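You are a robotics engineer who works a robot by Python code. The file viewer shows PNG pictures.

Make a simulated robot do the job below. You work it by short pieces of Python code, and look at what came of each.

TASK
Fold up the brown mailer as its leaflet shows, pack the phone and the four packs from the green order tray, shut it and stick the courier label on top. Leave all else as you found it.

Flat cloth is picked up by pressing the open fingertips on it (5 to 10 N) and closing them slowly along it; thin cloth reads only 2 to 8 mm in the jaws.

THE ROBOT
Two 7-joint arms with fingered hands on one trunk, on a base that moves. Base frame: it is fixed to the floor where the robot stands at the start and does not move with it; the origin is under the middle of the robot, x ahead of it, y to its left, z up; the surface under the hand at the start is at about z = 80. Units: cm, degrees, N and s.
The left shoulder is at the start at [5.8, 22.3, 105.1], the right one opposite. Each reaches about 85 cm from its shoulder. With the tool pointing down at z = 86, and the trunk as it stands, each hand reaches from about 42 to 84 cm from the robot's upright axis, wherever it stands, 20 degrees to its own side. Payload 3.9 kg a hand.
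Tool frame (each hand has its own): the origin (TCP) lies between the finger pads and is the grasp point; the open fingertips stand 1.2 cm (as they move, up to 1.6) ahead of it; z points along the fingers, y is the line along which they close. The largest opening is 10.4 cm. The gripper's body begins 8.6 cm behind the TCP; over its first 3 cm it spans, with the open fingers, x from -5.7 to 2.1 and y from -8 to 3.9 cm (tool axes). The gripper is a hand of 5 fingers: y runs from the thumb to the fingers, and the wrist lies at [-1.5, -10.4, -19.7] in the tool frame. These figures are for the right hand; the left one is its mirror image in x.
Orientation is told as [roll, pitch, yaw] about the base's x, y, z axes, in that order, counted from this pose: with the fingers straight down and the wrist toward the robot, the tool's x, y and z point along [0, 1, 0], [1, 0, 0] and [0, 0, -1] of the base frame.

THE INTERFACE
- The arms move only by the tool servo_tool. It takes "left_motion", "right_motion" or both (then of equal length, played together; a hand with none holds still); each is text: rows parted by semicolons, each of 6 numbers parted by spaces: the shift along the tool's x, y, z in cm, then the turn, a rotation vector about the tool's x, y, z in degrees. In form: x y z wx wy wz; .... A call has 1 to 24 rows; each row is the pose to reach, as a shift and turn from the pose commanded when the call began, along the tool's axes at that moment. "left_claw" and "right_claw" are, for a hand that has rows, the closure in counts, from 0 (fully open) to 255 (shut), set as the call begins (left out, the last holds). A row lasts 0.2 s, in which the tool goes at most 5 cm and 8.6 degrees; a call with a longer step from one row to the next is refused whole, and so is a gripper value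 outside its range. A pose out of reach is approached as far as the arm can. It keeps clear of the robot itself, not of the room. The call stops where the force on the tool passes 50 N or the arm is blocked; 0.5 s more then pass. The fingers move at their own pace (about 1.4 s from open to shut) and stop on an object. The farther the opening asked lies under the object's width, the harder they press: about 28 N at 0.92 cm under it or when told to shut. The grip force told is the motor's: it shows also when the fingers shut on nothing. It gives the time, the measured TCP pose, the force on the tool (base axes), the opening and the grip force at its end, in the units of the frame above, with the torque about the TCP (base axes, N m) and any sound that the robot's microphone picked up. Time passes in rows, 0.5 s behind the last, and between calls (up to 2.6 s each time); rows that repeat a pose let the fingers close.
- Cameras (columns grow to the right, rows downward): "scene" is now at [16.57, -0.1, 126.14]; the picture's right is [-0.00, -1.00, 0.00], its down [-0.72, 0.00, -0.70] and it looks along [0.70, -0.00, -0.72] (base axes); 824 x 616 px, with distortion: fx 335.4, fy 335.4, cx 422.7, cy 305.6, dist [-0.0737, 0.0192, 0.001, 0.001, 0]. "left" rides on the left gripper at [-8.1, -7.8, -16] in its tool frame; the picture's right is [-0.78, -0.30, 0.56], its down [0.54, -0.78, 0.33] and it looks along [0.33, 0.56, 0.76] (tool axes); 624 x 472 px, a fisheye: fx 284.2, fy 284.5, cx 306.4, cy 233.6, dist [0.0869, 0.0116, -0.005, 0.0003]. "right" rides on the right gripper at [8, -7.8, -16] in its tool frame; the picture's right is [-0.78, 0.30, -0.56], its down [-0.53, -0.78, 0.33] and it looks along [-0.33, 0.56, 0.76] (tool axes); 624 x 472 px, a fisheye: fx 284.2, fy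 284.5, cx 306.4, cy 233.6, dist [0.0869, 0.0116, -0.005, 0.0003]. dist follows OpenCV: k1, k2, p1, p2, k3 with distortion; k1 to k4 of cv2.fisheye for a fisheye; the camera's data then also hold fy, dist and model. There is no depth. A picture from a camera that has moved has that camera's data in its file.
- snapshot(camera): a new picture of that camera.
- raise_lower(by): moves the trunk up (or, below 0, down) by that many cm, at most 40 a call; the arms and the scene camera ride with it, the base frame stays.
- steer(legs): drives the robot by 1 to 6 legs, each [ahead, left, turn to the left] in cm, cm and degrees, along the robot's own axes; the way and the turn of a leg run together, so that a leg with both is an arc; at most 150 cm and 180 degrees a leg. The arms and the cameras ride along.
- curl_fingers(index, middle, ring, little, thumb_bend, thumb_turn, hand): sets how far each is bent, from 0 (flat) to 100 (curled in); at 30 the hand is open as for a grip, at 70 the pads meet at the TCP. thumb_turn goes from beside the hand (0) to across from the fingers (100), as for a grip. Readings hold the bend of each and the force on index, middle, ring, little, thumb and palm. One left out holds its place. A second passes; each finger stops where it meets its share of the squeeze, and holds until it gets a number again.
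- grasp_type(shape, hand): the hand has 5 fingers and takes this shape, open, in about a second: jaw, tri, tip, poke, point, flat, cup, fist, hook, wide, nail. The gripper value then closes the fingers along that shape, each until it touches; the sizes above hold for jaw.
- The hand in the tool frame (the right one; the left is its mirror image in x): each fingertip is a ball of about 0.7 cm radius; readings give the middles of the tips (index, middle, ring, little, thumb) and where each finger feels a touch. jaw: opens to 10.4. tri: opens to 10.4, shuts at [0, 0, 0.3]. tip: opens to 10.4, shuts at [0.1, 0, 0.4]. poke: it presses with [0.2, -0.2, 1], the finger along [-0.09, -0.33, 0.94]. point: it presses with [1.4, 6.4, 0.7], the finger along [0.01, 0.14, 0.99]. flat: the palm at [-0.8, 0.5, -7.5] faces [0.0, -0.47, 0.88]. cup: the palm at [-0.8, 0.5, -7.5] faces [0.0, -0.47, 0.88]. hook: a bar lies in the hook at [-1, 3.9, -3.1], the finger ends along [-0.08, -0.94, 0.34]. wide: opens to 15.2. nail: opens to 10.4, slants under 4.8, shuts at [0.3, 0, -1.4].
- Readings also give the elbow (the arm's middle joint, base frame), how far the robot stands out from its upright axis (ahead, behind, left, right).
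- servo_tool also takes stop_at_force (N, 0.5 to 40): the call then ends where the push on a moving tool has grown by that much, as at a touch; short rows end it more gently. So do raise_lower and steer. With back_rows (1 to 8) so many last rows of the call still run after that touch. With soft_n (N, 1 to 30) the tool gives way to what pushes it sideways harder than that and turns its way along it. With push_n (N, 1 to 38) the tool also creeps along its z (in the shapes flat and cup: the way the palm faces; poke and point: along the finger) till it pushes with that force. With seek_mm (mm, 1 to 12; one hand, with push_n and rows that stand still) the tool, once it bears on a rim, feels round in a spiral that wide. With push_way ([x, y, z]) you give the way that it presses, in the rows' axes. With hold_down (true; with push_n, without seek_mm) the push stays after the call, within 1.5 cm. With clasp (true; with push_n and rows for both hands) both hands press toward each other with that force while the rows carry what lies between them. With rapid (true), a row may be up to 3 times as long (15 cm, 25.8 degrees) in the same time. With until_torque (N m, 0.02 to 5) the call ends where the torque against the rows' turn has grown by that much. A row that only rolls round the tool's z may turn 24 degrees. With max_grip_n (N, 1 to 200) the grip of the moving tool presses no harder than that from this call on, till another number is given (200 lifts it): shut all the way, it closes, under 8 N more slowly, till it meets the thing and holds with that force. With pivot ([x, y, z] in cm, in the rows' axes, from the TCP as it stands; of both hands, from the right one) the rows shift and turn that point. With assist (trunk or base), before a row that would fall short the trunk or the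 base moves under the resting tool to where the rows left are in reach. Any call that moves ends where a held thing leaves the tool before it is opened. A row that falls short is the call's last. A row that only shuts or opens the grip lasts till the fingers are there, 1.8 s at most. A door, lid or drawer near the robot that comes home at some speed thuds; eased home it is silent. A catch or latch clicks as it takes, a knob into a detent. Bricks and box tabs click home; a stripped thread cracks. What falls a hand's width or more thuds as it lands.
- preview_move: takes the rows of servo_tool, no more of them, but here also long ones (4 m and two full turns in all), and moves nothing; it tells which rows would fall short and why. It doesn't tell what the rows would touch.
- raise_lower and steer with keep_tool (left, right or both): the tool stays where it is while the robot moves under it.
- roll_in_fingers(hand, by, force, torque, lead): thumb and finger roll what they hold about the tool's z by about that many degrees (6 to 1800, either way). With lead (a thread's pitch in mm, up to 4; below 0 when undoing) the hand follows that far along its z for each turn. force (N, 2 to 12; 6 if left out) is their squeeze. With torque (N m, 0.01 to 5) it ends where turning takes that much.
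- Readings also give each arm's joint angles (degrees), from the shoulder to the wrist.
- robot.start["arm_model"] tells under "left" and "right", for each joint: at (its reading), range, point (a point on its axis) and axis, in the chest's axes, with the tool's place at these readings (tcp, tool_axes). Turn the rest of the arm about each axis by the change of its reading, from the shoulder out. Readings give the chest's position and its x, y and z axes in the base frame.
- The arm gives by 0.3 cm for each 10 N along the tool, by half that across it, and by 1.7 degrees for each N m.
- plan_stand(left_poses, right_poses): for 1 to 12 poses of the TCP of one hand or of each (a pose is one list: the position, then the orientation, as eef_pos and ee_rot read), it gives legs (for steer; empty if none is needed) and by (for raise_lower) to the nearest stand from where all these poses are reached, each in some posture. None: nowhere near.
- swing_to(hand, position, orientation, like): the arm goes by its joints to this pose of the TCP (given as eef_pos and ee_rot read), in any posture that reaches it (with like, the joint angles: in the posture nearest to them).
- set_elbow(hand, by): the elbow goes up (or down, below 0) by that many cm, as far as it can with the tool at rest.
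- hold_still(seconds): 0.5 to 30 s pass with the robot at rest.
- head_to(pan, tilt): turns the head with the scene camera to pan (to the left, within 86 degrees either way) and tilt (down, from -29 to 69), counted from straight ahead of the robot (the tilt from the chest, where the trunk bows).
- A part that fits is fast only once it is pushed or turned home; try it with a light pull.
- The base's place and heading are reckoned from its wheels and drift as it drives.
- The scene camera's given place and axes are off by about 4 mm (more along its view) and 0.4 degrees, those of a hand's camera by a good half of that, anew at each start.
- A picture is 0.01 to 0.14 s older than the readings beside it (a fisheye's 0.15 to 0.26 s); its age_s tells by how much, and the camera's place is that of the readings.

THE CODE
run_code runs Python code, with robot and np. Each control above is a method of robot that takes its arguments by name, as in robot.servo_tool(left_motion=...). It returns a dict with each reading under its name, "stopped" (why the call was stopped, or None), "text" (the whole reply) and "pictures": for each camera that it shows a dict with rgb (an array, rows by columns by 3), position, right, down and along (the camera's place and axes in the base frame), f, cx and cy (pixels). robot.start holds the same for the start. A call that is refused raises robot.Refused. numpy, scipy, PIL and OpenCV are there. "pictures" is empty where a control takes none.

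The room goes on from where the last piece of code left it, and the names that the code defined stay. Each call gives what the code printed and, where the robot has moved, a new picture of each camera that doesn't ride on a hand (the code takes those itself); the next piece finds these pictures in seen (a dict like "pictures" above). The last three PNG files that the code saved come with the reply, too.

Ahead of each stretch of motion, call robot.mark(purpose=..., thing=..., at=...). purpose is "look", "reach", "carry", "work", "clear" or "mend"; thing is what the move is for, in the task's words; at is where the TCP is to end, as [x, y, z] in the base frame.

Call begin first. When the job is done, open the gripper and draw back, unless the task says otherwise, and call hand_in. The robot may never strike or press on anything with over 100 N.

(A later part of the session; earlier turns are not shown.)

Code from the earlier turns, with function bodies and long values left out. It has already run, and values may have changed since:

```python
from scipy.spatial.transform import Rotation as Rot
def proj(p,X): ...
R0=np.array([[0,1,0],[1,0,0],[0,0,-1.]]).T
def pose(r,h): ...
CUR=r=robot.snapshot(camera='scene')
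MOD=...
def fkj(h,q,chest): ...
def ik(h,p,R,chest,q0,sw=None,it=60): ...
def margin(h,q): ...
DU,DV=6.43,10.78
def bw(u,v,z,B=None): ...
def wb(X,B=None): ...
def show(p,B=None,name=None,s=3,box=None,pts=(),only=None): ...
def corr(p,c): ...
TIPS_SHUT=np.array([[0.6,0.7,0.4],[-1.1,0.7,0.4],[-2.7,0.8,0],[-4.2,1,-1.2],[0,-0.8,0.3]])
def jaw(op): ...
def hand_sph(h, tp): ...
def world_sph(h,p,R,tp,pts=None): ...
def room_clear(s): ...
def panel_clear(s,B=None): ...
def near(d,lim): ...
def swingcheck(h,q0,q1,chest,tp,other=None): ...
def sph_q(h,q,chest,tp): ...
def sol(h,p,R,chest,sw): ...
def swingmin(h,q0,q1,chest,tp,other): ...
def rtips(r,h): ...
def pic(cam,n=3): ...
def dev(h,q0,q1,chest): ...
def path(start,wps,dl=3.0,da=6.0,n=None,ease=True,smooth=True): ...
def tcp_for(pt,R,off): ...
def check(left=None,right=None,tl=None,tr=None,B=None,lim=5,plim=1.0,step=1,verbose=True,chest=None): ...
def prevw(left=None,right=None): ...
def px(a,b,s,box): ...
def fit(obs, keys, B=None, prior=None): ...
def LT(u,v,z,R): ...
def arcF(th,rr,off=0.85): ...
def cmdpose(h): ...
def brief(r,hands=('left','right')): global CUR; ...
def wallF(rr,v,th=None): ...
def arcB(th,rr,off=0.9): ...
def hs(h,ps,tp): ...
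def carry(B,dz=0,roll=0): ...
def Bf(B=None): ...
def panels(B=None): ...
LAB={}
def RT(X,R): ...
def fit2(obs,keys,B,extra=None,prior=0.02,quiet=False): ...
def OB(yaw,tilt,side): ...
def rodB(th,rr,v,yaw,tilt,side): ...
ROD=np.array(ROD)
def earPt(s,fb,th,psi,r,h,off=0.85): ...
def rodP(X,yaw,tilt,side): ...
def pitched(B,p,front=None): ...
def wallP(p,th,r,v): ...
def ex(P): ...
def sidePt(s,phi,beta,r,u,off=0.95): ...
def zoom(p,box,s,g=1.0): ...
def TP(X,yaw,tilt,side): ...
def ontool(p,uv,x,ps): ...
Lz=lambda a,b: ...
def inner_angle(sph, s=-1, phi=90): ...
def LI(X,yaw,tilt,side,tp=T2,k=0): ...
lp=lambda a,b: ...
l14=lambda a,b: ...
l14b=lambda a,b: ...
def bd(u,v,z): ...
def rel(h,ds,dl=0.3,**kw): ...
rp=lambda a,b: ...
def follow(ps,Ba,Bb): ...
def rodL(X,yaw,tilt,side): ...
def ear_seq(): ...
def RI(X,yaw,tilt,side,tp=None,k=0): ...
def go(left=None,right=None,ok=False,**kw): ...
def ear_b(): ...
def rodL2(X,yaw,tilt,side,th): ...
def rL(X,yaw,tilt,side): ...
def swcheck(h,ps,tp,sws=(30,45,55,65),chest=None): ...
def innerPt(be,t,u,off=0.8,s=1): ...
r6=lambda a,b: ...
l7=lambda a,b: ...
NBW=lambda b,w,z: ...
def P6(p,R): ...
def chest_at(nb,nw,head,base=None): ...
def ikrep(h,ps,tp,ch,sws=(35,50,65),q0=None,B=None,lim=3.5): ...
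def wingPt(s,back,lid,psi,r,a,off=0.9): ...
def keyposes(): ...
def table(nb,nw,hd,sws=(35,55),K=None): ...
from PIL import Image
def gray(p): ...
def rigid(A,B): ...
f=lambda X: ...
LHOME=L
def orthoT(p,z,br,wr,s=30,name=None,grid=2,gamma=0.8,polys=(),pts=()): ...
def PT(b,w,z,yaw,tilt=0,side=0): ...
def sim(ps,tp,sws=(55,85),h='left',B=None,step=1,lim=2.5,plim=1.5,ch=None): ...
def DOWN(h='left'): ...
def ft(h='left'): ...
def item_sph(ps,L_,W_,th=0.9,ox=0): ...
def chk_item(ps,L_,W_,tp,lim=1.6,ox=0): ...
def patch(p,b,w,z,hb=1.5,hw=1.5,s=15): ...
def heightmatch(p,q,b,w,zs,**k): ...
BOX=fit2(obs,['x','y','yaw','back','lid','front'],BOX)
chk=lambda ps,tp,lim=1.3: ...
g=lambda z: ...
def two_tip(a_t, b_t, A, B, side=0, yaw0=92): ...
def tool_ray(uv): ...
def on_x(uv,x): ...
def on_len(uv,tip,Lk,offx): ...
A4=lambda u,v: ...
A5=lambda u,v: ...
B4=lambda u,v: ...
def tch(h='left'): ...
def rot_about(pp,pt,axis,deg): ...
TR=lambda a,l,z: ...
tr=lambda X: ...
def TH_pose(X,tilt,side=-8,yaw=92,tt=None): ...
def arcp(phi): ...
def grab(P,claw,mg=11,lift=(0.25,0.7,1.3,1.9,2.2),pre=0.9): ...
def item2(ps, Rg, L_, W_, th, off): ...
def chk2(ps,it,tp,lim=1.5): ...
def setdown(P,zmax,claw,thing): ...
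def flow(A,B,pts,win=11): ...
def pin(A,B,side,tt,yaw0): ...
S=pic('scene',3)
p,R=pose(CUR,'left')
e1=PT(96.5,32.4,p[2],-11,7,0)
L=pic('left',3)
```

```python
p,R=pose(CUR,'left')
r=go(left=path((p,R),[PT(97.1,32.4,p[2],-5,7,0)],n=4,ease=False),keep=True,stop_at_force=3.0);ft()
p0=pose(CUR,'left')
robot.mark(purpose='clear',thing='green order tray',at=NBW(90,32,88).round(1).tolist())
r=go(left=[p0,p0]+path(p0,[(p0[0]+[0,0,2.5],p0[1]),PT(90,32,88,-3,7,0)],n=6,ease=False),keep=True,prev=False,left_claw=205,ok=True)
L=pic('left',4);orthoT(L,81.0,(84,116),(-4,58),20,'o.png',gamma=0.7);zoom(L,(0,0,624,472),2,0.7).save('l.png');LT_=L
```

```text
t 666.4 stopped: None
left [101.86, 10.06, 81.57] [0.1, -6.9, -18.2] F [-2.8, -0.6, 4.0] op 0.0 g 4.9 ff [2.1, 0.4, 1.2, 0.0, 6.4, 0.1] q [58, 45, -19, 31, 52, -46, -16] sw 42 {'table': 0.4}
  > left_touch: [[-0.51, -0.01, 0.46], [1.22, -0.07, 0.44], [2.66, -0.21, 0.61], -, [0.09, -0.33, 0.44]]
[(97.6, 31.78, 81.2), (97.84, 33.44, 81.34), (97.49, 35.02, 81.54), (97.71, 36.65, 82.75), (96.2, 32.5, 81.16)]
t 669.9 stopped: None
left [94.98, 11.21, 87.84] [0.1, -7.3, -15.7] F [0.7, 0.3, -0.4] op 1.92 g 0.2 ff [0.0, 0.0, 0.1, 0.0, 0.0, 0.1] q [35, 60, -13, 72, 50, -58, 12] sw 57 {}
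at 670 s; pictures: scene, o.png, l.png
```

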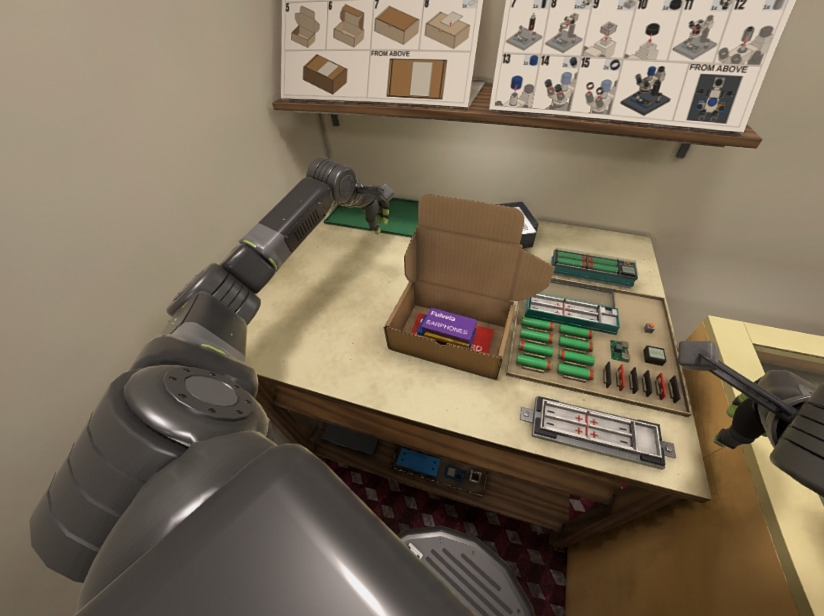

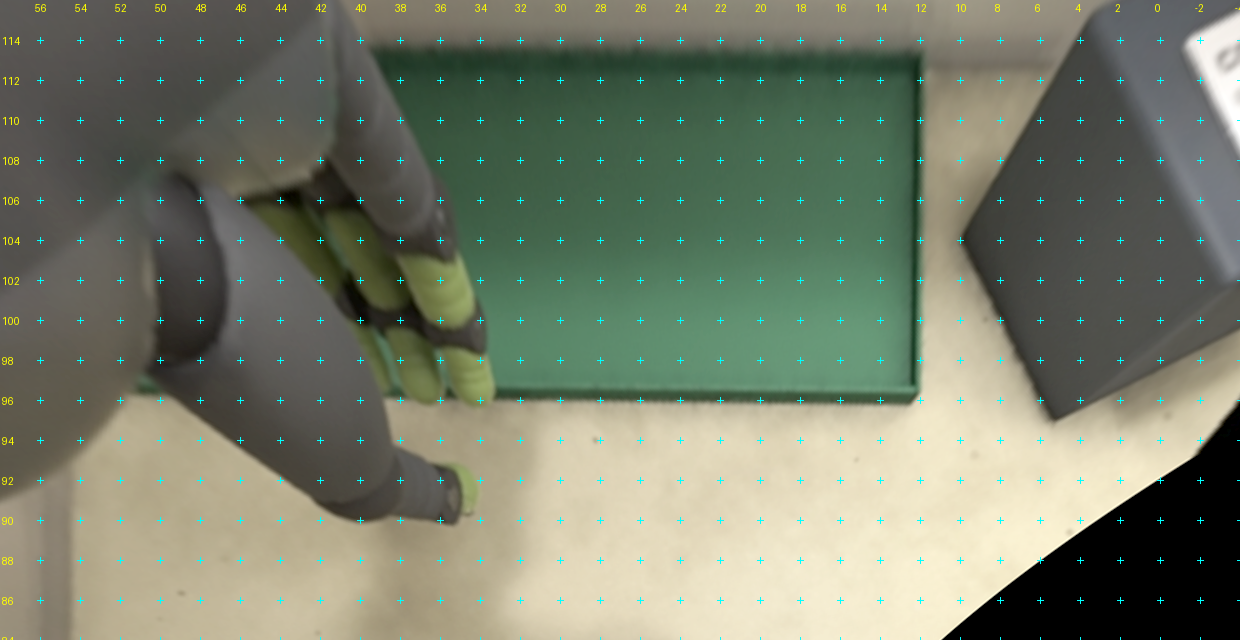

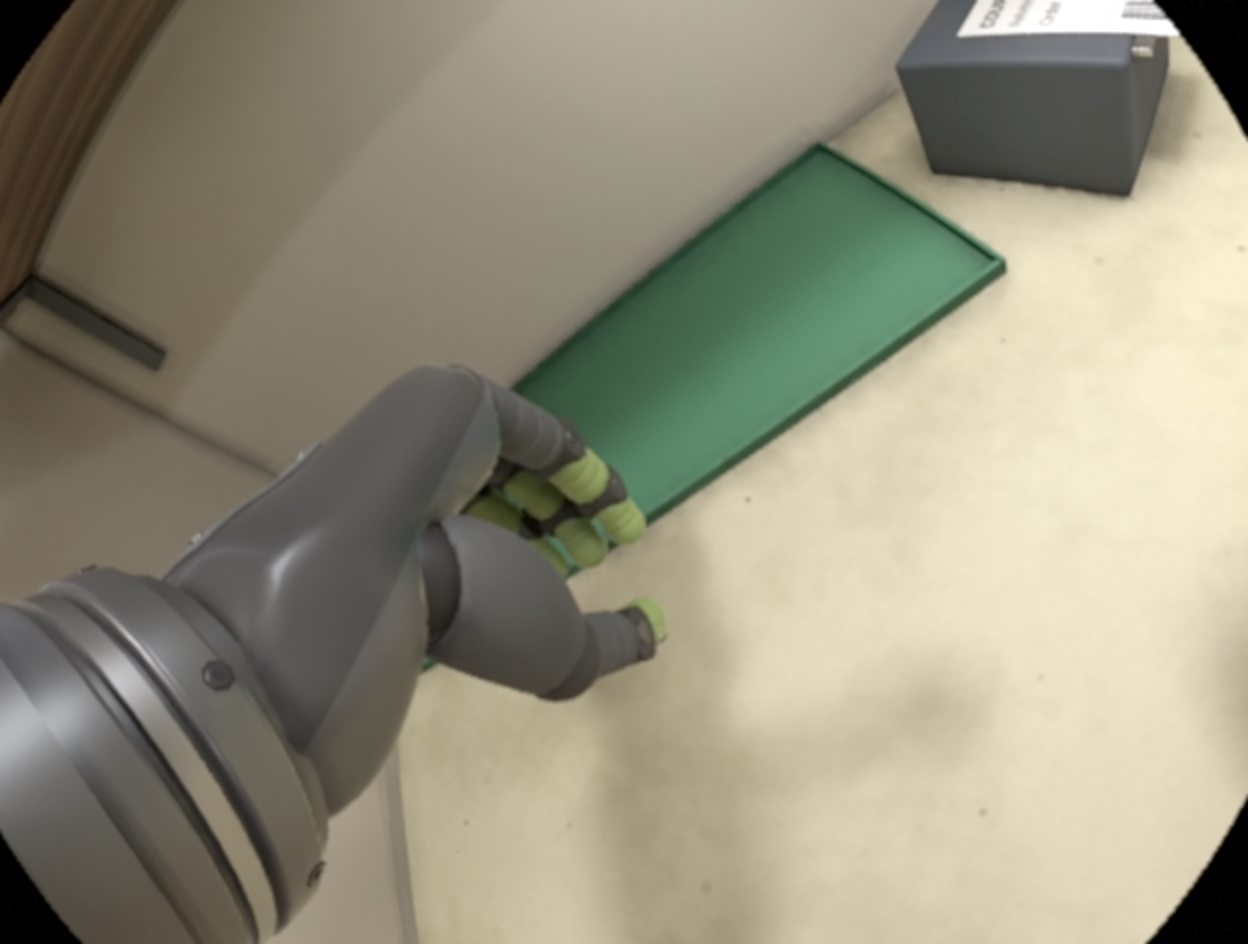

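```python
def tipP(h,X,yaw,tilt,side,off):
    R=OB(yaw,tilt,side);o=np.array(off,float)*([-1,1,1] if h=='left' else 1);return (bw(*X)-R@o,R)
def lidPt(back,lid,a,n,v=0):
    b,t=np.radians(back),np.radians(back+lid);w=np.array([np.cos(t),0,np.sin(t)]);nn=np.array([-np.sin(t),0,np.cos(t)])
    return np.array([DU+7.3*np.cos(b),v,0.15+7.3*np.sin(b)])+a*w+n*nn
def flapPt(back,lid,psi,r,off,v=0):
    t=np.radians(back+lid+psi);w=np.array([np.cos(t),0,np.sin(t)]);nn=np.array([-np.sin(t),0,np.cos(t)])
    return lidPt(back,lid,12.35,0,v)+r*w-off*nn
KL={'H':(TP((-6.8,4.5,4.6),-12,0,0),TIPS_SHUT),'S':(tipP('left',lidPt(87,0,11.2,0.85,4),-15,35,0,ROD[1]),ROD),
    'P0':(tipP('left',lidPt(87,0,10,-1,6.5),0,22,0,ROD[4]),ROD),'P1':(tipP('left',lidPt(90,55,10,-1,6.5),0,22,0,ROD[4]),ROD),'P2':(tipP('left',lidPt(90,90,10.5,-1,6.5),0,22,-10,ROD[4]),ROD)}
KR={'W0':(tipP('right',(9.6,-15.6,13.5),0,22,1,ROD[4]),ROD),'W1':(tipP('right',(1.5,-11,13.5),0,22,1,ROD[4]),ROD),'W2':(tipP('right',(7.5,-5.2,14),-7,22,1,ROD[4]),ROD),
    'F0':(tipP('right',flapPt(85,0,0,5,1,-6.5),0,22,0,ROD[4]),ROD),'F1':(tipP('right',flapPt(87,0,110,4,1,-6.5),0,22,0,ROD[4]),ROD),'F2':(tipP('right',flapPt(90,62,110,4,1,-6.5),0,22,0,ROD[4]),ROD)}
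Q0={'left':[10,50,0,110,20,-60,40],'right':[10,50,0,110,-20,-60,-40]}
print(CUR['right_joint angles'],MOD['right']['rng'].tolist())
def tab(nb,nw,hd,dz=0,sws=(35,55)):
    ch=chest_at(nb,nw,hd);ch=(ch[0]+[0,0,dz],ch[1]);print('==== stand',nb,nw,hd,dz)
    for h,K in(('left',KL),('right',KR)):
        print(h,'shoulder',f(fkj(h,np.array(CUR[h+'_joint angles']),ch)[2][1]))
        for k,(p_,tp) in K.items():
            o=''
            for sw in sws:
                best=None
                for q0 in ([10,50,0,110,20,-60,40],[10,50,0,110,-20,-60,-40],[10,40,0,110,90,-40,-40],[10,40,0,110,-90,-40,40]):
                    q1,e,pts=ik(h,p_[0],p_[1],ch,np.array(q0,float),sw,it=100);m=margin(h,q1)
                    if best is None or (e>.3,-m.min())<best[0]: best=((e>.3,-m.min()),q1,e,pts,m)
                _,q1,e,pts,m=best;d=near(room_clear(world_sph(h,*p_,tp,pts)),3)
                o+=f" | {'FAIL%.1f '%e if e>.3 else ''}J{m.argmin()+1}:{m.min():.0f} {d or ''}"
            print('  ',k,f'd{np.linalg.norm(pts[5]-pts[1]):.0f}',o,q1.round().astype(int).tolist())
tab(14,-2,-12.8);tab(14,-1,0)
```

```text
[91.9, 40.5, -90.5, 130.4, 44.7, -98.7, 99.0] [[-66.0, 170.0], [-23.0, 147.0], [-147.0, 147.0], [2.0, 144.0], [-164.0, 164.0], [-115.0, 115.0], [-172.0, 172.0]]
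==== stand 14 -2 -12.8 0
left shoulder (16.77, 20.21, 114.44)
   H d35  | J6:23  | J4:23  [39, 40, -44, 121, 33, -83, 40]
   S d33  | J4:19  | J4:19  [26, 45, -35, 125, 8, -49, 44]
   P0 d48  | J2:51  | J4:55  [53, 40, -40, 89, 29, -56, 33]
   P1 d39  | J4:34  | J4:34  [32, 46, -29, 110, 22, -59, 38]
   P2 d41  | J4:37  | J4:37  [19, 45, -24, 107, 26, -43, 36]
right shoulder (16.64, -24.41, 114.52)
   W0 d48  | J2:42 {'cab': -4.2, 'tub': 1.2} | J2:52 {'cab': -0.6, 'tub': -3.7} [54, 29, -51, 89, 11, -62, 53]
   W1 d41  | J4:38 {'cab': -4.5, 'tub': 1.5} | J4:38 {'cab': -2.4, 'tub': -3.8} [50, 29, -56, 106, 4, -76, 61]
   W2 d48  | J2:31 {'cab': 1.6} | J6:36 {'cab': 0.9} [58, 16, -61, 89, 1, -79, 68]
   F0 d49  | J2:31  | J6:36  [70, 17, -55, 87, 15, -79, 54]
   F1 d43  | J6:30 {'cab': -0.1} | J6:31 {'cab': 1.2, 'tub': 0.6} [60, 21, -57, 101, 8, -84, 60]
   F2 d38  | J4:30 {'cab': -3.8, 'tub': 2.6} | J6:29 {'cab': -4.7, 'tub': -2.2} [45, 26, -66, 114, -6, -86, 71]
==== stand 14 -1 0 0
left shoulder (11.78, 21.27, 114.44)
   H d39  | J6:26  | J4:34  [52, 27, -58, 110, 34, -80, 37]
   S d37  | J4:29  | J4:29  [43, 34, -54, 115, 10, -47, 44]
   P0 d52  | J2:38  | J2:46  [64, 23, -53, 75, 30, -51, 30]
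   P1 d44  | J4:45  | J4:45  [50, 34, -48, 99, 23, -56, 37]
   P2 d45  | J2:47  | J4:48  [39, 35, -46, 96, 27, -41, 36]
right shoulder (21.54, -22.27, 114.52)
   W0 d43  | J4:42 {'cab': -5.2, 'tub': 0.8} | J4:42 {'cab': -1.9, 'tub': -4.8} [39, 43, -35, 102, 10, -67, 53]
   W1 d36  | J4:26 {'cab': -4.8, 'tub': 1.4} | J4:26 {'cab': -3.4, 'tub': -4.5} [35, 42, -40, 118, 3, -80, 62]
   W2 d43  | J6:31 {'cab': 0.7} | J6:29 {'cab': -0.9, 'tub': 1.9} [49, 32, -51, 103, 0, -86, 68]
   F0 d43  | J6:27 {'cab': 2.4} | J6:29 {'tub': 3.0} [62, 34, -46, 101, 15, -86, 55]
   F1 d38  | J6:24 {'cab': -0.8} | J6:25 {'cab': -0.1, 'tub': -0.4} [51, 36, -46, 114, 8, -90, 61]
   F2 d33  | J4:19 {'cab': -4.2, 'tub': 2.4} | J4:19 {'cab': -5.3, 'tub': -2.7} [33, 38, -54, 125, -9, -90, 72]
at 670 s; pictures: none, as the robot has not moved
```

```python
import inspect
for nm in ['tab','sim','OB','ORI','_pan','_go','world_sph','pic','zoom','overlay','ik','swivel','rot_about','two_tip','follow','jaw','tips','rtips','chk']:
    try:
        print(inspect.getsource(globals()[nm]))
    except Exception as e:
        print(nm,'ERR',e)
p=pic('scene','s.png')
show(p,None,'s2.png',3,(250,150,650,500))
```

```text
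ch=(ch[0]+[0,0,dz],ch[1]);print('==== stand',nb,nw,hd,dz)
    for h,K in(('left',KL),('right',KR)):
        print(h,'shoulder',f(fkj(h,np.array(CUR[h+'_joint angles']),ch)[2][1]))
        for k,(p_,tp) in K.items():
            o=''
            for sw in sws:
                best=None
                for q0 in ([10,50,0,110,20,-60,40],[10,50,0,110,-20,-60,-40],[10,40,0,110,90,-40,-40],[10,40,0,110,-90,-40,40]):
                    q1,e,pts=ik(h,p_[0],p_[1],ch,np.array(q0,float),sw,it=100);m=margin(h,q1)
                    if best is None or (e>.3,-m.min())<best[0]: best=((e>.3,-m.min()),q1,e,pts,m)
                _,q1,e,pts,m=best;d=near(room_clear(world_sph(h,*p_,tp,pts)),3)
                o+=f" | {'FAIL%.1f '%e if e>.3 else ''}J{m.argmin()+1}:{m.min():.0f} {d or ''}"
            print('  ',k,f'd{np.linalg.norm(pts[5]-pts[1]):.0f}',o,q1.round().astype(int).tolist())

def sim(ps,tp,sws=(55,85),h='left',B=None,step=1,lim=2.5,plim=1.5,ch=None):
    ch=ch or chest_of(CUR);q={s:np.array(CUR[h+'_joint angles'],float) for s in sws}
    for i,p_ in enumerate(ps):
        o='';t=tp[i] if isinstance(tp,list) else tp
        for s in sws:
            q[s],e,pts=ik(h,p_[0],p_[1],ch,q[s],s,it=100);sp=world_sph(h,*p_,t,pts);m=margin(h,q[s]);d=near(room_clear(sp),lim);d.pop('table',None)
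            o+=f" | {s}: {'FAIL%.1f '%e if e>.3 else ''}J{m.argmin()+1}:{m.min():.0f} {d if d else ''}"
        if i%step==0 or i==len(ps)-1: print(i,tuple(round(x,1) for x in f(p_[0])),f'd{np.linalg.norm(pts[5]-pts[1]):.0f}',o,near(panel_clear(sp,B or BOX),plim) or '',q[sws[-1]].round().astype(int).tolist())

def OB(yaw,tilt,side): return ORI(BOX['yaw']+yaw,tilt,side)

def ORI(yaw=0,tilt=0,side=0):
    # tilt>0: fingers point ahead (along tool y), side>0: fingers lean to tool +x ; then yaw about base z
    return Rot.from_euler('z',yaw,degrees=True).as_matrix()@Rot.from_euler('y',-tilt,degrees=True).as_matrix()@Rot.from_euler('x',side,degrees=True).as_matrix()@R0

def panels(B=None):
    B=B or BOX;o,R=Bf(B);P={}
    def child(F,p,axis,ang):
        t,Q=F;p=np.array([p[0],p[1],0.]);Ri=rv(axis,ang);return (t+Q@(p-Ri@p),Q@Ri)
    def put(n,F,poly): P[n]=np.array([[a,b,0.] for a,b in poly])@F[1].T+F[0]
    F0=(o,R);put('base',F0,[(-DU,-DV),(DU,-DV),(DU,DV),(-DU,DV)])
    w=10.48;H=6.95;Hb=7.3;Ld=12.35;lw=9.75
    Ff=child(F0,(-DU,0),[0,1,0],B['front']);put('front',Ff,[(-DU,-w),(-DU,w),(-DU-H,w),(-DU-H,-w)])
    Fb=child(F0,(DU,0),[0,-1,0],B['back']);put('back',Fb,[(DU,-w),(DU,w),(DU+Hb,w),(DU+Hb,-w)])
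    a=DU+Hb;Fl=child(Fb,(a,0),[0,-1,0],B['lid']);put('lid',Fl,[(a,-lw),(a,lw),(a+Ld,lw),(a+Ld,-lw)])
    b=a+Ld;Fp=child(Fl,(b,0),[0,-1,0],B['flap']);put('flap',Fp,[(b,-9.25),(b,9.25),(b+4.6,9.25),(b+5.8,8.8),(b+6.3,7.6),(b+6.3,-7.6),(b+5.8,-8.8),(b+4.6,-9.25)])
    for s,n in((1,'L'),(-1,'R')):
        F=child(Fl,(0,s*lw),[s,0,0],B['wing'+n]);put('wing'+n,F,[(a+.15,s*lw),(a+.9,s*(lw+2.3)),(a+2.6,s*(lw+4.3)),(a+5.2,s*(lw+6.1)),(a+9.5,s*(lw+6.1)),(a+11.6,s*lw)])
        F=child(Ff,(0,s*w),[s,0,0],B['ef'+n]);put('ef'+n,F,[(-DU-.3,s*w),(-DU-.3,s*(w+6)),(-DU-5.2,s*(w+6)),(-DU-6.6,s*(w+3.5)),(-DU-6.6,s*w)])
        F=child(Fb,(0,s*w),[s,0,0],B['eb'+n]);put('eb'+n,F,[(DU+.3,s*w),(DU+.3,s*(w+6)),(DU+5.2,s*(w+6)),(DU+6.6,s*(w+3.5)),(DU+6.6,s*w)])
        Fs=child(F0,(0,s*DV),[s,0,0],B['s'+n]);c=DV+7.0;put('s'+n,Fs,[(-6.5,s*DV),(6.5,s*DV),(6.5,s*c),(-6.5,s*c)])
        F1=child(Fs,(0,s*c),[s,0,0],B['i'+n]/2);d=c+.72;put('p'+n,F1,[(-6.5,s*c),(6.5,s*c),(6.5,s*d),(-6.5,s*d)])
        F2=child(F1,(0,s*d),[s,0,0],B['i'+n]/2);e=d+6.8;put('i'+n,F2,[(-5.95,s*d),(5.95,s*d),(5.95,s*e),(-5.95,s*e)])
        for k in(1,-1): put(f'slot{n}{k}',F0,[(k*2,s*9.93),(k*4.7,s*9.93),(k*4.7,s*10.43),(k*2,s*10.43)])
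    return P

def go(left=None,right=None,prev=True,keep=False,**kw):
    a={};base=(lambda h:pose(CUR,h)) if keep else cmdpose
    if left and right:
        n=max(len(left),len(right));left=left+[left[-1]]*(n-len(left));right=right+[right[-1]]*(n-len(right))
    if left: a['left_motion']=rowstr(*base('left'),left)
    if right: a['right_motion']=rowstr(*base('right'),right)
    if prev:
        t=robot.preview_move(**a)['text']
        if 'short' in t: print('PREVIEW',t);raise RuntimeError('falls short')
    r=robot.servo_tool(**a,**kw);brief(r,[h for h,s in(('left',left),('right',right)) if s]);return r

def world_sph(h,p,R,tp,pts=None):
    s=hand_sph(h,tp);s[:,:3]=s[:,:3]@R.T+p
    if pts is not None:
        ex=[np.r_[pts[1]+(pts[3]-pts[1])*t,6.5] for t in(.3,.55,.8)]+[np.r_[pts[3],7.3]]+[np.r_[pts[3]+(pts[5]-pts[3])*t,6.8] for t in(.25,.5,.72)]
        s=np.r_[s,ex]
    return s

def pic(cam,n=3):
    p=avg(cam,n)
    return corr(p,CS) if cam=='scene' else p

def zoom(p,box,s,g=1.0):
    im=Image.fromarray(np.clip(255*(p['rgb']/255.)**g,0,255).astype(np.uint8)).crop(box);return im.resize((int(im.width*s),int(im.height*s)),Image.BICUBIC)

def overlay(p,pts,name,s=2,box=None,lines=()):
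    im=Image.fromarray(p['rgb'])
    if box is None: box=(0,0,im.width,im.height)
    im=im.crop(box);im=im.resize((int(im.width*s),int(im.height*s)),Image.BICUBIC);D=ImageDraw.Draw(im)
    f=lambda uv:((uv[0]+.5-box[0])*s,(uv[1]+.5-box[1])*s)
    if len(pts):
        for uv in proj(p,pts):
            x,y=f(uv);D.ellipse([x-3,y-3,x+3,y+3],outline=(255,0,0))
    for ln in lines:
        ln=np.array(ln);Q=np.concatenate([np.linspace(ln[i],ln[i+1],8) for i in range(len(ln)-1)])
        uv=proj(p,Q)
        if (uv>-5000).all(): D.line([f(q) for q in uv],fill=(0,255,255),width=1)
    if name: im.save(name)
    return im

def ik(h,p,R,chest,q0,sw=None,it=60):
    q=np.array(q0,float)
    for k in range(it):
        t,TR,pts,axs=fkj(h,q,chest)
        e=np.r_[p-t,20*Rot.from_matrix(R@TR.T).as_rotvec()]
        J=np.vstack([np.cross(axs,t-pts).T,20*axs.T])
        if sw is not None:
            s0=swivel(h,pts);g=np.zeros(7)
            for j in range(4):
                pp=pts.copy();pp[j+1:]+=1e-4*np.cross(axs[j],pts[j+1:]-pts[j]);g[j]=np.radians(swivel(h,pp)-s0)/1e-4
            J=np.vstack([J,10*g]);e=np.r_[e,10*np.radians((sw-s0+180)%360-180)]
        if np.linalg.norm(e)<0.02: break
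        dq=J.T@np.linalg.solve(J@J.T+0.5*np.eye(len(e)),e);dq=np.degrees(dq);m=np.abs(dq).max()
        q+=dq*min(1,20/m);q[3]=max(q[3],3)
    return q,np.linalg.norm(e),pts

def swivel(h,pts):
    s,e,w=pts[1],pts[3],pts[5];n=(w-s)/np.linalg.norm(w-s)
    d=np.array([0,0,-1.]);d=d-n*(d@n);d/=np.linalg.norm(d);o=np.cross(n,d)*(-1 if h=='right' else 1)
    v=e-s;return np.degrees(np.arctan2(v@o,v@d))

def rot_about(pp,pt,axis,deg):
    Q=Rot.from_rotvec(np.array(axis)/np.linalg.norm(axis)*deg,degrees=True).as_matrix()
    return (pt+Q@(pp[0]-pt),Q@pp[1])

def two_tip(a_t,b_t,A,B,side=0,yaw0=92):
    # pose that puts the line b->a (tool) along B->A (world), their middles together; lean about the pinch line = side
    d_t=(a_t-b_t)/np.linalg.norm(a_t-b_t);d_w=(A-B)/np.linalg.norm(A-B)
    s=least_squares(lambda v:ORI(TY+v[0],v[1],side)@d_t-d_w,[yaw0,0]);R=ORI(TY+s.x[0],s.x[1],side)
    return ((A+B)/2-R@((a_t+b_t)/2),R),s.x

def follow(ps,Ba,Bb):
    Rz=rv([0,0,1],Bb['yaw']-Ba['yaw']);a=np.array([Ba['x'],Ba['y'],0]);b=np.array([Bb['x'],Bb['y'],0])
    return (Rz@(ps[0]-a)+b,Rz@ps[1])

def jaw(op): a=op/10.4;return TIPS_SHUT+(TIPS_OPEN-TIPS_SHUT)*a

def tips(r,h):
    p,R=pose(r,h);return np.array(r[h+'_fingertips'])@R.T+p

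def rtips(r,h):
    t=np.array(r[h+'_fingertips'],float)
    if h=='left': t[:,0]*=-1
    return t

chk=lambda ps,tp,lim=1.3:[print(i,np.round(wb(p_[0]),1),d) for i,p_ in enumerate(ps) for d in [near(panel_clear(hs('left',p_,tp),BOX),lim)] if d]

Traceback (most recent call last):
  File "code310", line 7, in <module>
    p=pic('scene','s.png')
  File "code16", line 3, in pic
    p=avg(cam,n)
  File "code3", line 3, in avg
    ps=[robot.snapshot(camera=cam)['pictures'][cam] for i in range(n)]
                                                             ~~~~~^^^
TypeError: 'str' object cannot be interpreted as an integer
at 670 s; pictures: none, as the robot has not moved
```

```python
p=pic('scene',3)
Image.fromarray(p['rgb']).resize((1236,924),Image.BICUBIC).save('s1.png')
uv=proj(p,np.concatenate(list(panels().values())));print(uv.min(0),uv.max(0))
x0,y0=(uv.min(0)-30).astype(int);x1,y1=(uv.max(0)+30).astype(int)
show(p,None,'s2.png',5,(x0,y0,x1,y1),only=['front','back','lid','flap','wingL','wingR','sL','sR'])
zoom(p,(x0,y0,x1,y1),5).save('s3.png')
brief(CUR)
for k,v in KL.items(): print('L',k,wb(v[0][0]).round(1))
for k,v in KR.items(): print('R',k,wb(v[0][0]).round(1))
```

```text
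[383.30493575 194.04272717] [553.89679722 380.60569477]
t 669.9 stopped: None
left [94.98, 11.21, 87.84] [0.1, -7.3, -15.7] F [0.7, 0.3, -0.4] op 1.92 g 0.2 ff [0.0, 0.0, 0.1, 0.0, 0.0, 0.1] q [35, 60, -13, 72, 50, -58, 12] sw 57 {}
right [43.31, -41.67, 95.18] [-0.5, -7.1, -48.0] F [0.2, -0.4, -0.3] op 2.63 g 0.0 ff [0.0, 0.0, 0.0, 0.1, 0.0, 0.0] q [92, 40, -90, 130, 45, -99, 99] sw 90 {}
L H [-6.8  4.5  4.6]
L S [-1.   4.9 11. ]
L P0 [13.6 16.9 12.4]
L P1 [ 4.1 16.9  9. ]
L P2 [ 1.8 15.6  1.9]
R W0 [ 14.9 -25.9   8.3]
R W1 [  6.8 -21.3   8.3]
R W2 [ 11.5 -16.1   8.8]
R F0 [ 14.8 -16.9  19.6]
R F1 [  8.6 -16.9  14.6]
R F2 [ -0.8 -16.9   4.4]
at 670 s; pictures: s1.png, s2.png, s3.png
```

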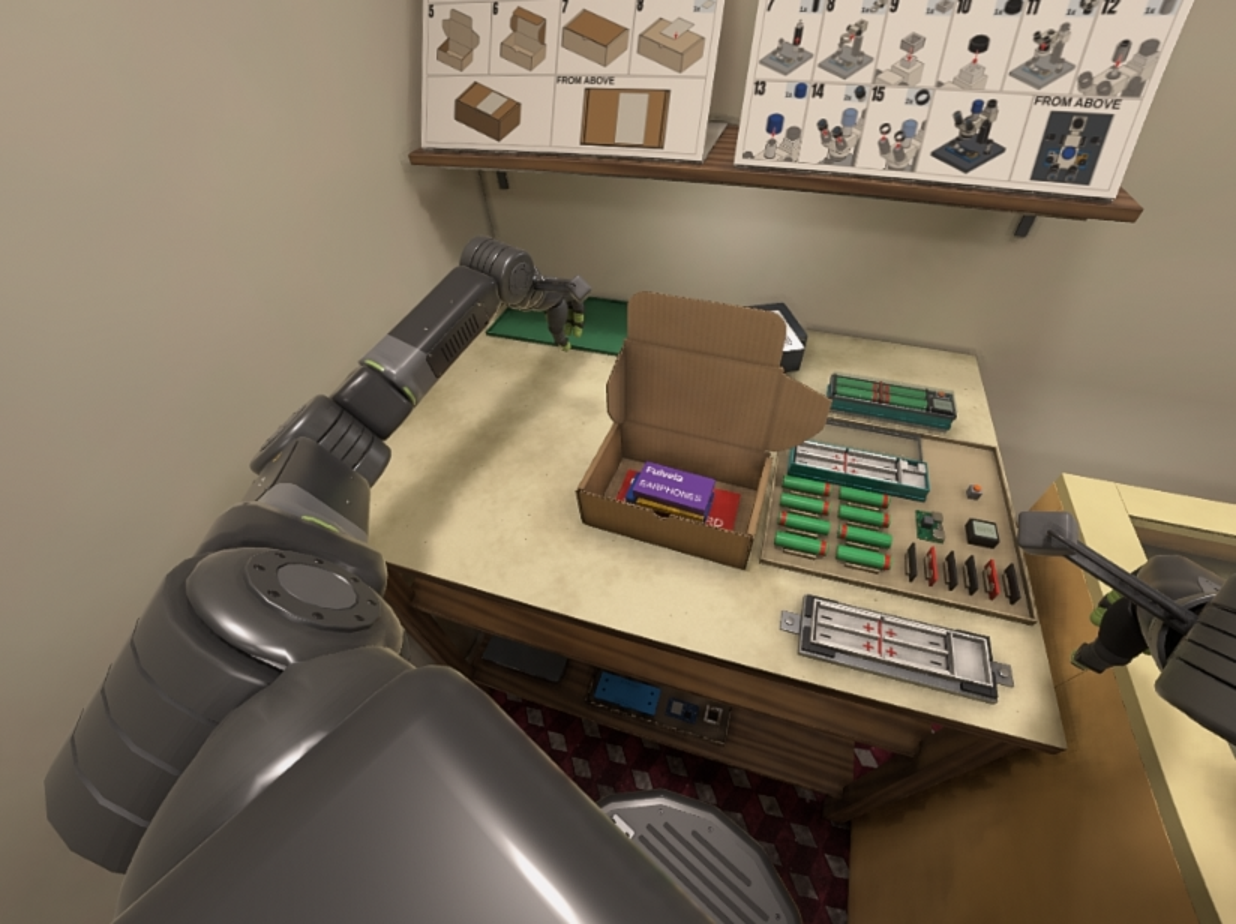

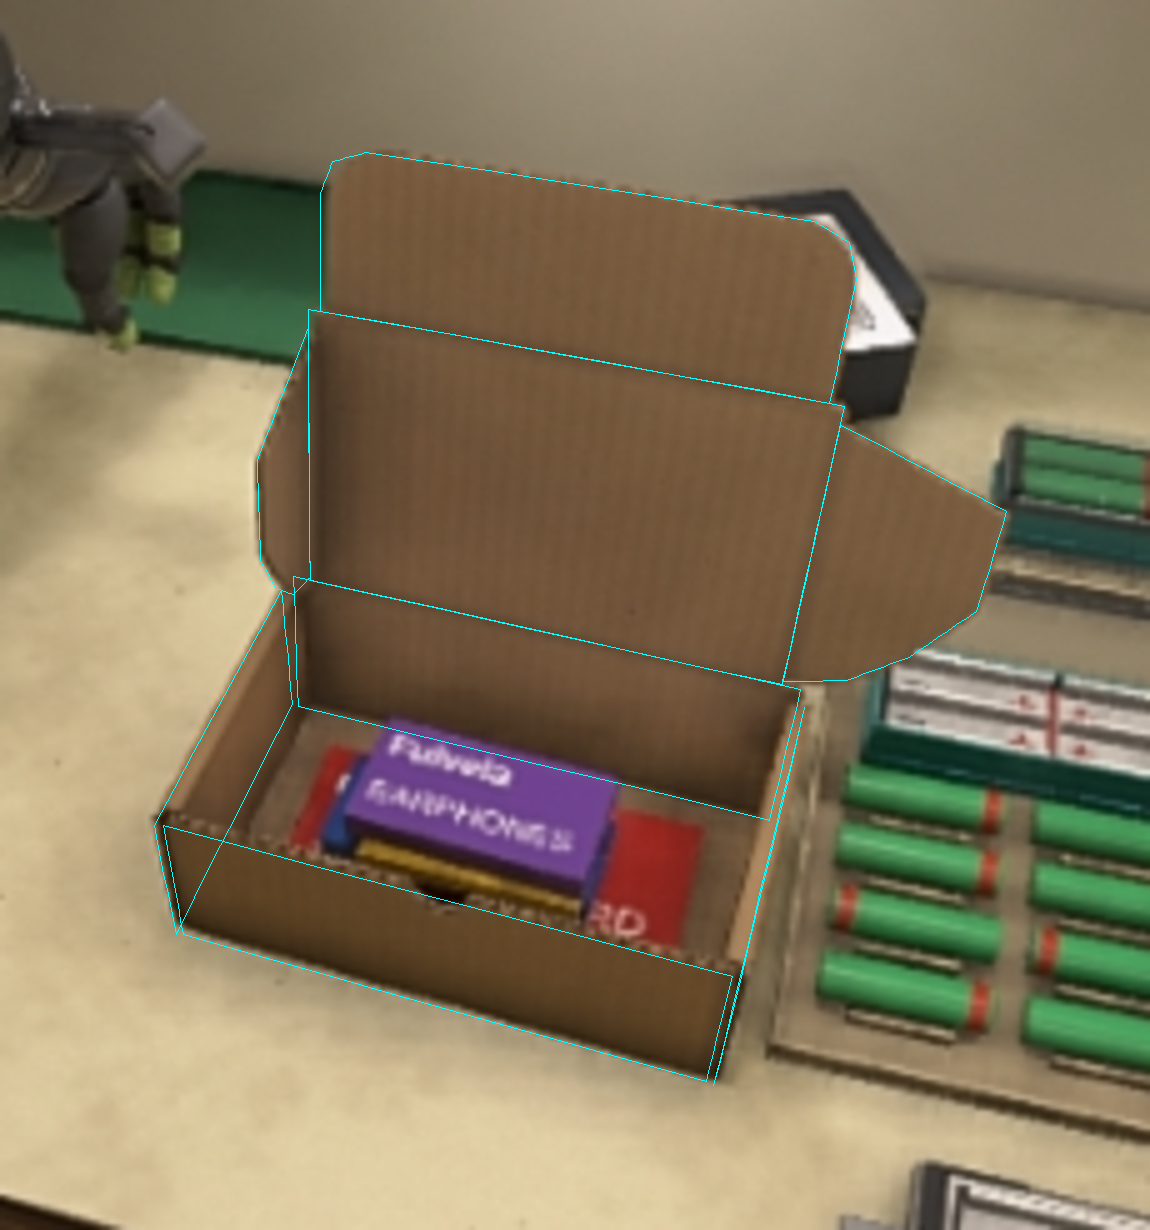

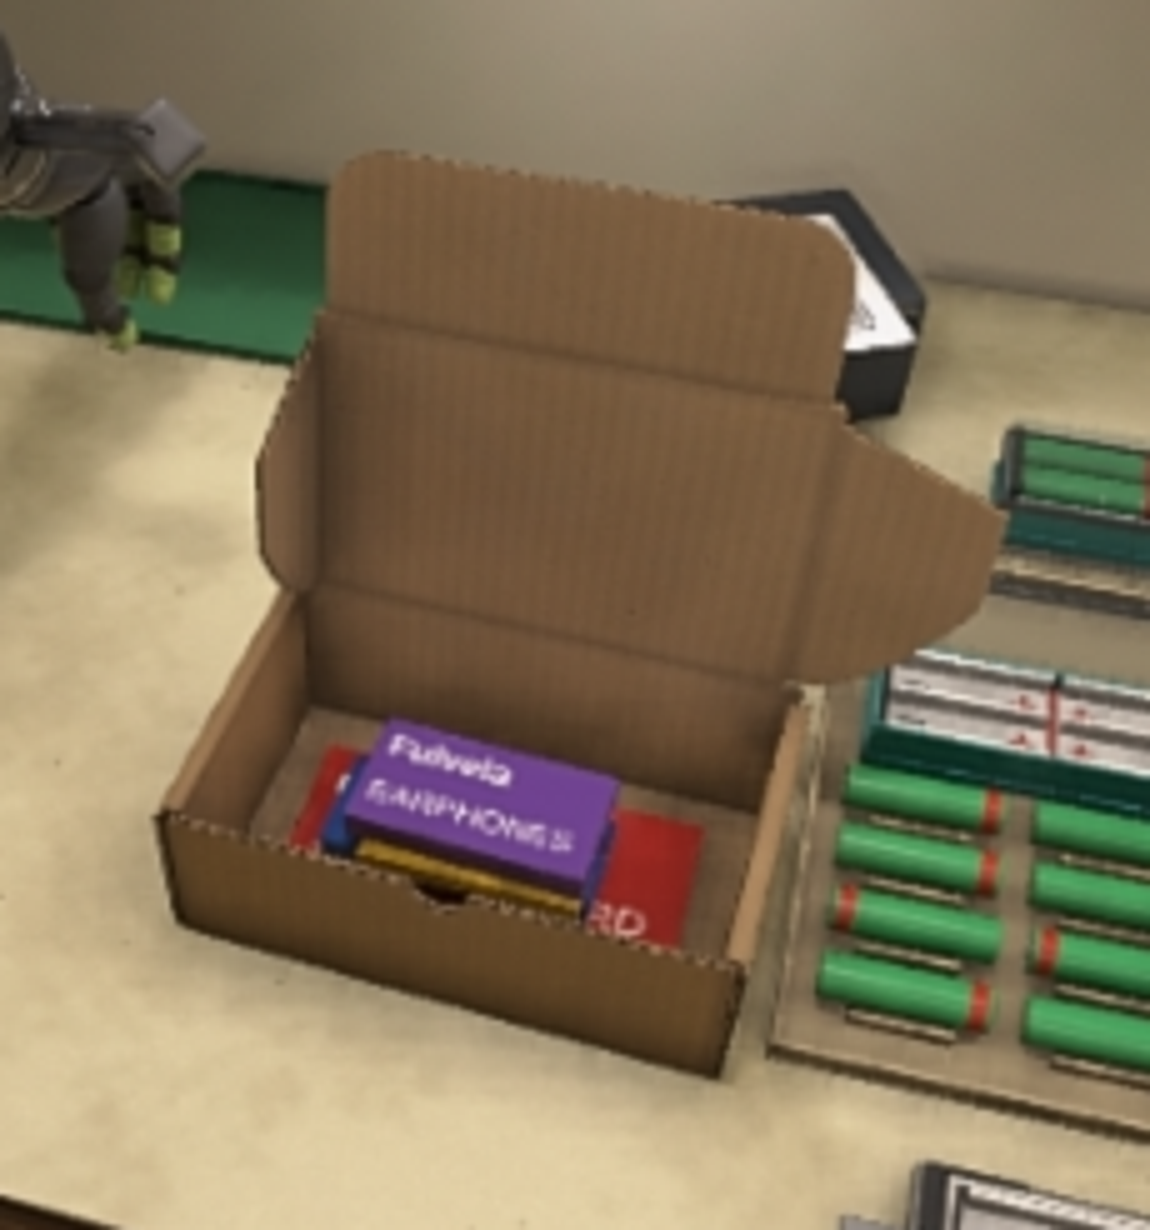

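```python
import linecache
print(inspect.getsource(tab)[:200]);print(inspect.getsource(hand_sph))
for k,(p_,tp) in KR.items(): print(k,Rot.from_matrix(p_[1]@R0.T).as_euler('xyz',degrees=True).round(0))
tab(14,-1,-5,0,(60,80,100))
tab(14,0,5,0,(60,80,100))
```

```text
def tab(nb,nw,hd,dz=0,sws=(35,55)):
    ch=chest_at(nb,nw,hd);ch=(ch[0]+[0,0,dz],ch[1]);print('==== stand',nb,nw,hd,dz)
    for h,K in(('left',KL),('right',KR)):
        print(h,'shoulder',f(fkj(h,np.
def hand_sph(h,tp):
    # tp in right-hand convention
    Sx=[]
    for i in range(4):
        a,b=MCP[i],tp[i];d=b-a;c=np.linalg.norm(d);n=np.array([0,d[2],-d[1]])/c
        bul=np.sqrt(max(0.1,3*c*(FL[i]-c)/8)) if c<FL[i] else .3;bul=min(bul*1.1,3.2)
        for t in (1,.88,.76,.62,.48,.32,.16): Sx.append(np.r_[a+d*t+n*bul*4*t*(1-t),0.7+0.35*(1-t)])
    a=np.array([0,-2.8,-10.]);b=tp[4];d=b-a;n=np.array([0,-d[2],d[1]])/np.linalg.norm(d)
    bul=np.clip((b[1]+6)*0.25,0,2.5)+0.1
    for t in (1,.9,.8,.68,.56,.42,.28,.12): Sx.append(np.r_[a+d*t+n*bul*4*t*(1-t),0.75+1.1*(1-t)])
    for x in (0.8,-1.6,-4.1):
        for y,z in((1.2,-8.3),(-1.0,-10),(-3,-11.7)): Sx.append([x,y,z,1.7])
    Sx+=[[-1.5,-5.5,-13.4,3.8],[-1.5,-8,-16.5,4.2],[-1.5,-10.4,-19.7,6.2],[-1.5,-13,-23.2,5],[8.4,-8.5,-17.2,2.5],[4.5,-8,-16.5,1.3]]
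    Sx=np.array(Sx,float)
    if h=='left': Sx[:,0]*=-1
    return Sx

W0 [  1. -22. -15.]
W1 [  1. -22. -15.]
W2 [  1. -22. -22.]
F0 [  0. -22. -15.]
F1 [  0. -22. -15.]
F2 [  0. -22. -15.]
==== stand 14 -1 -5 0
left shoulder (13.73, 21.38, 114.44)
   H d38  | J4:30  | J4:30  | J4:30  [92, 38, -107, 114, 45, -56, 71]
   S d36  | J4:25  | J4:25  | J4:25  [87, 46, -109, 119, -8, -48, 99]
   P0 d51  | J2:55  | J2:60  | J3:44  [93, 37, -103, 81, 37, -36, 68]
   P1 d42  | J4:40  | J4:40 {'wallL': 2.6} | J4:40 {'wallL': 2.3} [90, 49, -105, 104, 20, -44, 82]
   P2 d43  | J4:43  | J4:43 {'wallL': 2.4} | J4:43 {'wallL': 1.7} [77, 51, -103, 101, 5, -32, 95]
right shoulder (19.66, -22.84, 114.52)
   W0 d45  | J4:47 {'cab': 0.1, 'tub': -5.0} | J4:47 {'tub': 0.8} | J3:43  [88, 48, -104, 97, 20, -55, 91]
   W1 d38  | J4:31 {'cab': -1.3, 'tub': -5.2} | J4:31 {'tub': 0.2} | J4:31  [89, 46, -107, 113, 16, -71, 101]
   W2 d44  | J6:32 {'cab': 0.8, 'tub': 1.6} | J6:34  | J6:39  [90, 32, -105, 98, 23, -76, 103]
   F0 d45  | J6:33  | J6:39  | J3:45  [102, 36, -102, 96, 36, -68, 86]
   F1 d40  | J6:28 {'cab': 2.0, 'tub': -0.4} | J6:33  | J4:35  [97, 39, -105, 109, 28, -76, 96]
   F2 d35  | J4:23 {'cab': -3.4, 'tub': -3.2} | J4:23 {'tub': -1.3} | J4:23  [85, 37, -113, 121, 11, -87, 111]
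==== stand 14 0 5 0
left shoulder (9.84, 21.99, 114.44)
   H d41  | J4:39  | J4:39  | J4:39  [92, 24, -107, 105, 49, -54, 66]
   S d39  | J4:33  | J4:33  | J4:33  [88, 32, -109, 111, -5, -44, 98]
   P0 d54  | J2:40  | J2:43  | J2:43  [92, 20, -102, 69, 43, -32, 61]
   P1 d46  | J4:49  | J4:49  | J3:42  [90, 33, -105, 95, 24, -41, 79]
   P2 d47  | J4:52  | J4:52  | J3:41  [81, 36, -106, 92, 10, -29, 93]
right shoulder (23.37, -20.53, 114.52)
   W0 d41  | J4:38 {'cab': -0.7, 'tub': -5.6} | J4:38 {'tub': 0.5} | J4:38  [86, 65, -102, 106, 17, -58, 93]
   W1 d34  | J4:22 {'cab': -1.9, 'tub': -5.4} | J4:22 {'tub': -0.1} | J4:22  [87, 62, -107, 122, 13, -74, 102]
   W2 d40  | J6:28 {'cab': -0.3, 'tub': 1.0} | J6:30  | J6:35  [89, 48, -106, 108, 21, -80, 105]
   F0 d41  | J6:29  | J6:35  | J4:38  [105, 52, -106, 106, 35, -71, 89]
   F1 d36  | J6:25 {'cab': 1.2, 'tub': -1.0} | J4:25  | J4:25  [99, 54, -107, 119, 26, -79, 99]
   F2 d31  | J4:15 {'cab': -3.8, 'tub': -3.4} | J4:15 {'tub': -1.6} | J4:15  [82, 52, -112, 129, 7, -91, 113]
at 670 s; pictures: none, as the robot has not moved
```

```python
B0=dict(BOX)
def keys():
    KL={'H':(TP((-6.8,4.5,4.6),-12,0,0),TIPS_SHUT),'S':(tipP('left',lidPt(86,0,11.3,0.9,4),0,35,0,ROD[1]),ROD),
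        'C0':(TP(lidPt(86,0,9.3,0.5,3),0,0,0),jaw(3)),'C1':(TP(lidPt(90,60,9.3,2,2),0,22,0),jaw(5)),'C2':(TP(lidPt(90,90,9,2,0),0,22,0),jaw(10))}
    KR={'W0':(tipP('right',(9.6,-15.6,13.5),7,22,1,ROD[4]),ROD),'W1':(tipP('right',(2.3,-14.5,12.6),7,22,1,ROD[4]),ROD),'W2':(tipP('right',(7,-5.5,14),-7,22,1,ROD[4]),ROD),
        'F0':(tipP('right',(10.5,-4,24.6),0,22,0,ROD[4]),ROD),'F1':(tipP('right',(2.5,-4,19),0,22,0,ROD[4]),ROD),'BS':(tipP('right',(7.7,-4,5),0,22,0,ROD[4]),ROD)}
    return KL,KR
c=NBW(67,17,0);BOX=dict(B0,x=c[0],y=c[1],yaw=-12.8);KL,KR=keys()
tab(13,-1,-12.8,0,(45,65,90))
tab(13,-1,-3,0,(45,65,90))
BOX=dict(B0)
print(np.round([f(x) for x in LAB],1))
```

```text
==== stand 13 -1 -12.8 0
left shoulder (15.76, 21.21, 114.44)
   H d36  | J4:27  | J4:27  | J4:27 {'wallL': 0.8} [74, 62, -86, 117, 46, -58, 55]
   S d33  | J4:20  | J4:20  | J4:20 {'wallL': 1.8} [70, 59, -90, 124, -6, -65, 92]
   C0 d48  | J6:23  | J6:33  | J6:48  [96, 43, -90, 89, 64, -67, 52]
   C1 d33  | J4:20  | J4:20  | J4:20 {'wallL': 2.3} [77, 57, -91, 124, 15, -68, 85]
   C2 d35  | J4:24 {'table': 2.3} | J4:24 {'table': 2.3} | J4:24 {'table': 2.3} [71, 52, -93, 120, 7, -68, 89]
right shoulder (15.64, -23.41, 114.52)
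   W0 d53  | J2:36 {'cab': 2.2} | J2:42  | J2:45  [82, 22, -93, 72, 26, -45, 73]
   W1 d47  | J2:41 {'cab': -1.9, 'tub': 2.9} | J2:48 {'cab': 1.9, 'tub': -0.1} | J2:51  [81, 28, -95, 91, 19, -56, 83]
   W2 d53  | J2:24  | J2:29  | J2:31  [83, 8, -96, 75, 22, -71, 91]
   F0 d56  | J2:20  | J2:25  | J2:27  [93, 4, -90, 63, 34, -64, 73]
   F1 d49  | J2:26  | J2:31  | J2:33  [88, 10, -94, 85, 26, -75, 87]
   BS d57  | J2:21 {'batt': 2.2} | J2:25 {'batt': 2.2} | J2:25 {'batt': 2.2} [75, 2, -99, 59, 15, -55, 91]
==== stand 13 -1 -3 0
left shoulder (11.94, 21.35, 114.44)
   H d40  | J6:33  | J4:35  | J4:35 {'wallL': 2.1} [80, 48, -92, 109, 49, -56, 51]
   S d37  | J4:28  | J4:28  | J4:28 {'wallL': 2.9} [76, 46, -95, 116, -3, -61, 92]
   C0 d52  | J6:28  | J6:37  | J2:50  [96, 27, -90, 77, 66, -64, 46]
   C1 d37  | J4:28  | J4:28  | J4:28  [81, 44, -94, 116, 18, -64, 82]
   C2 d38  | J4:32 {'table': 2.3} | J4:32 {'table': 2.3} | J4:32 {'table': 2.3} [76, 40, -97, 112, 10, -64, 87]
right shoulder (19.42, -22.63, 114.52)
   W0 d50  | J2:48 {'cab': -0.2} | J2:56 {'tub': 1.3} | J3:56  [80, 37, -91, 84, 23, -50, 77]
   W1 d43  | J4:43 {'cab': -3.5, 'tub': 1.9} | J4:43 {'cab': 1.1, 'tub': -1.6} | J4:43  [78, 41, -93, 101, 16, -61, 86]
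   W2 d49  | J6:33  | J6:33  | J6:37  [83, 21, -95, 86, 20, -78, 95]
   F0 d52  | J2:32  | J6:38  | J2:42  [93, 19, -90, 76, 33, -70, 78]
   F1 d45  | J6:27  | J6:29  | J6:34  [87, 23, -93, 95, 25, -81, 90]
   BS d53  | J2:33 {'batt': 2.2} | J2:38 {'batt': 2.2} | J2:39 {'batt': 2.2} [74, 16, -97, 72, 13, -63, 95]
Traceback (most recent call last):
  File "code315", line 12, in <module>
    print(np.round([f(x) for x in LAB],1))
                    ~^^^
  File "code196", line 3, in <lambda>
    f=lambda X:tuple(round(float(v),2) for v in (X@NB,X@NW,X[2]))
                                                 ~^~~
numpy._core._exceptions._UFuncNoLoopError: ufunc 'matmul' did not contain a loop with signature matching types (dtype('<U2'), dtype('float64')) -> None
at 670 s; pictures: none, as the robot has not moved
```

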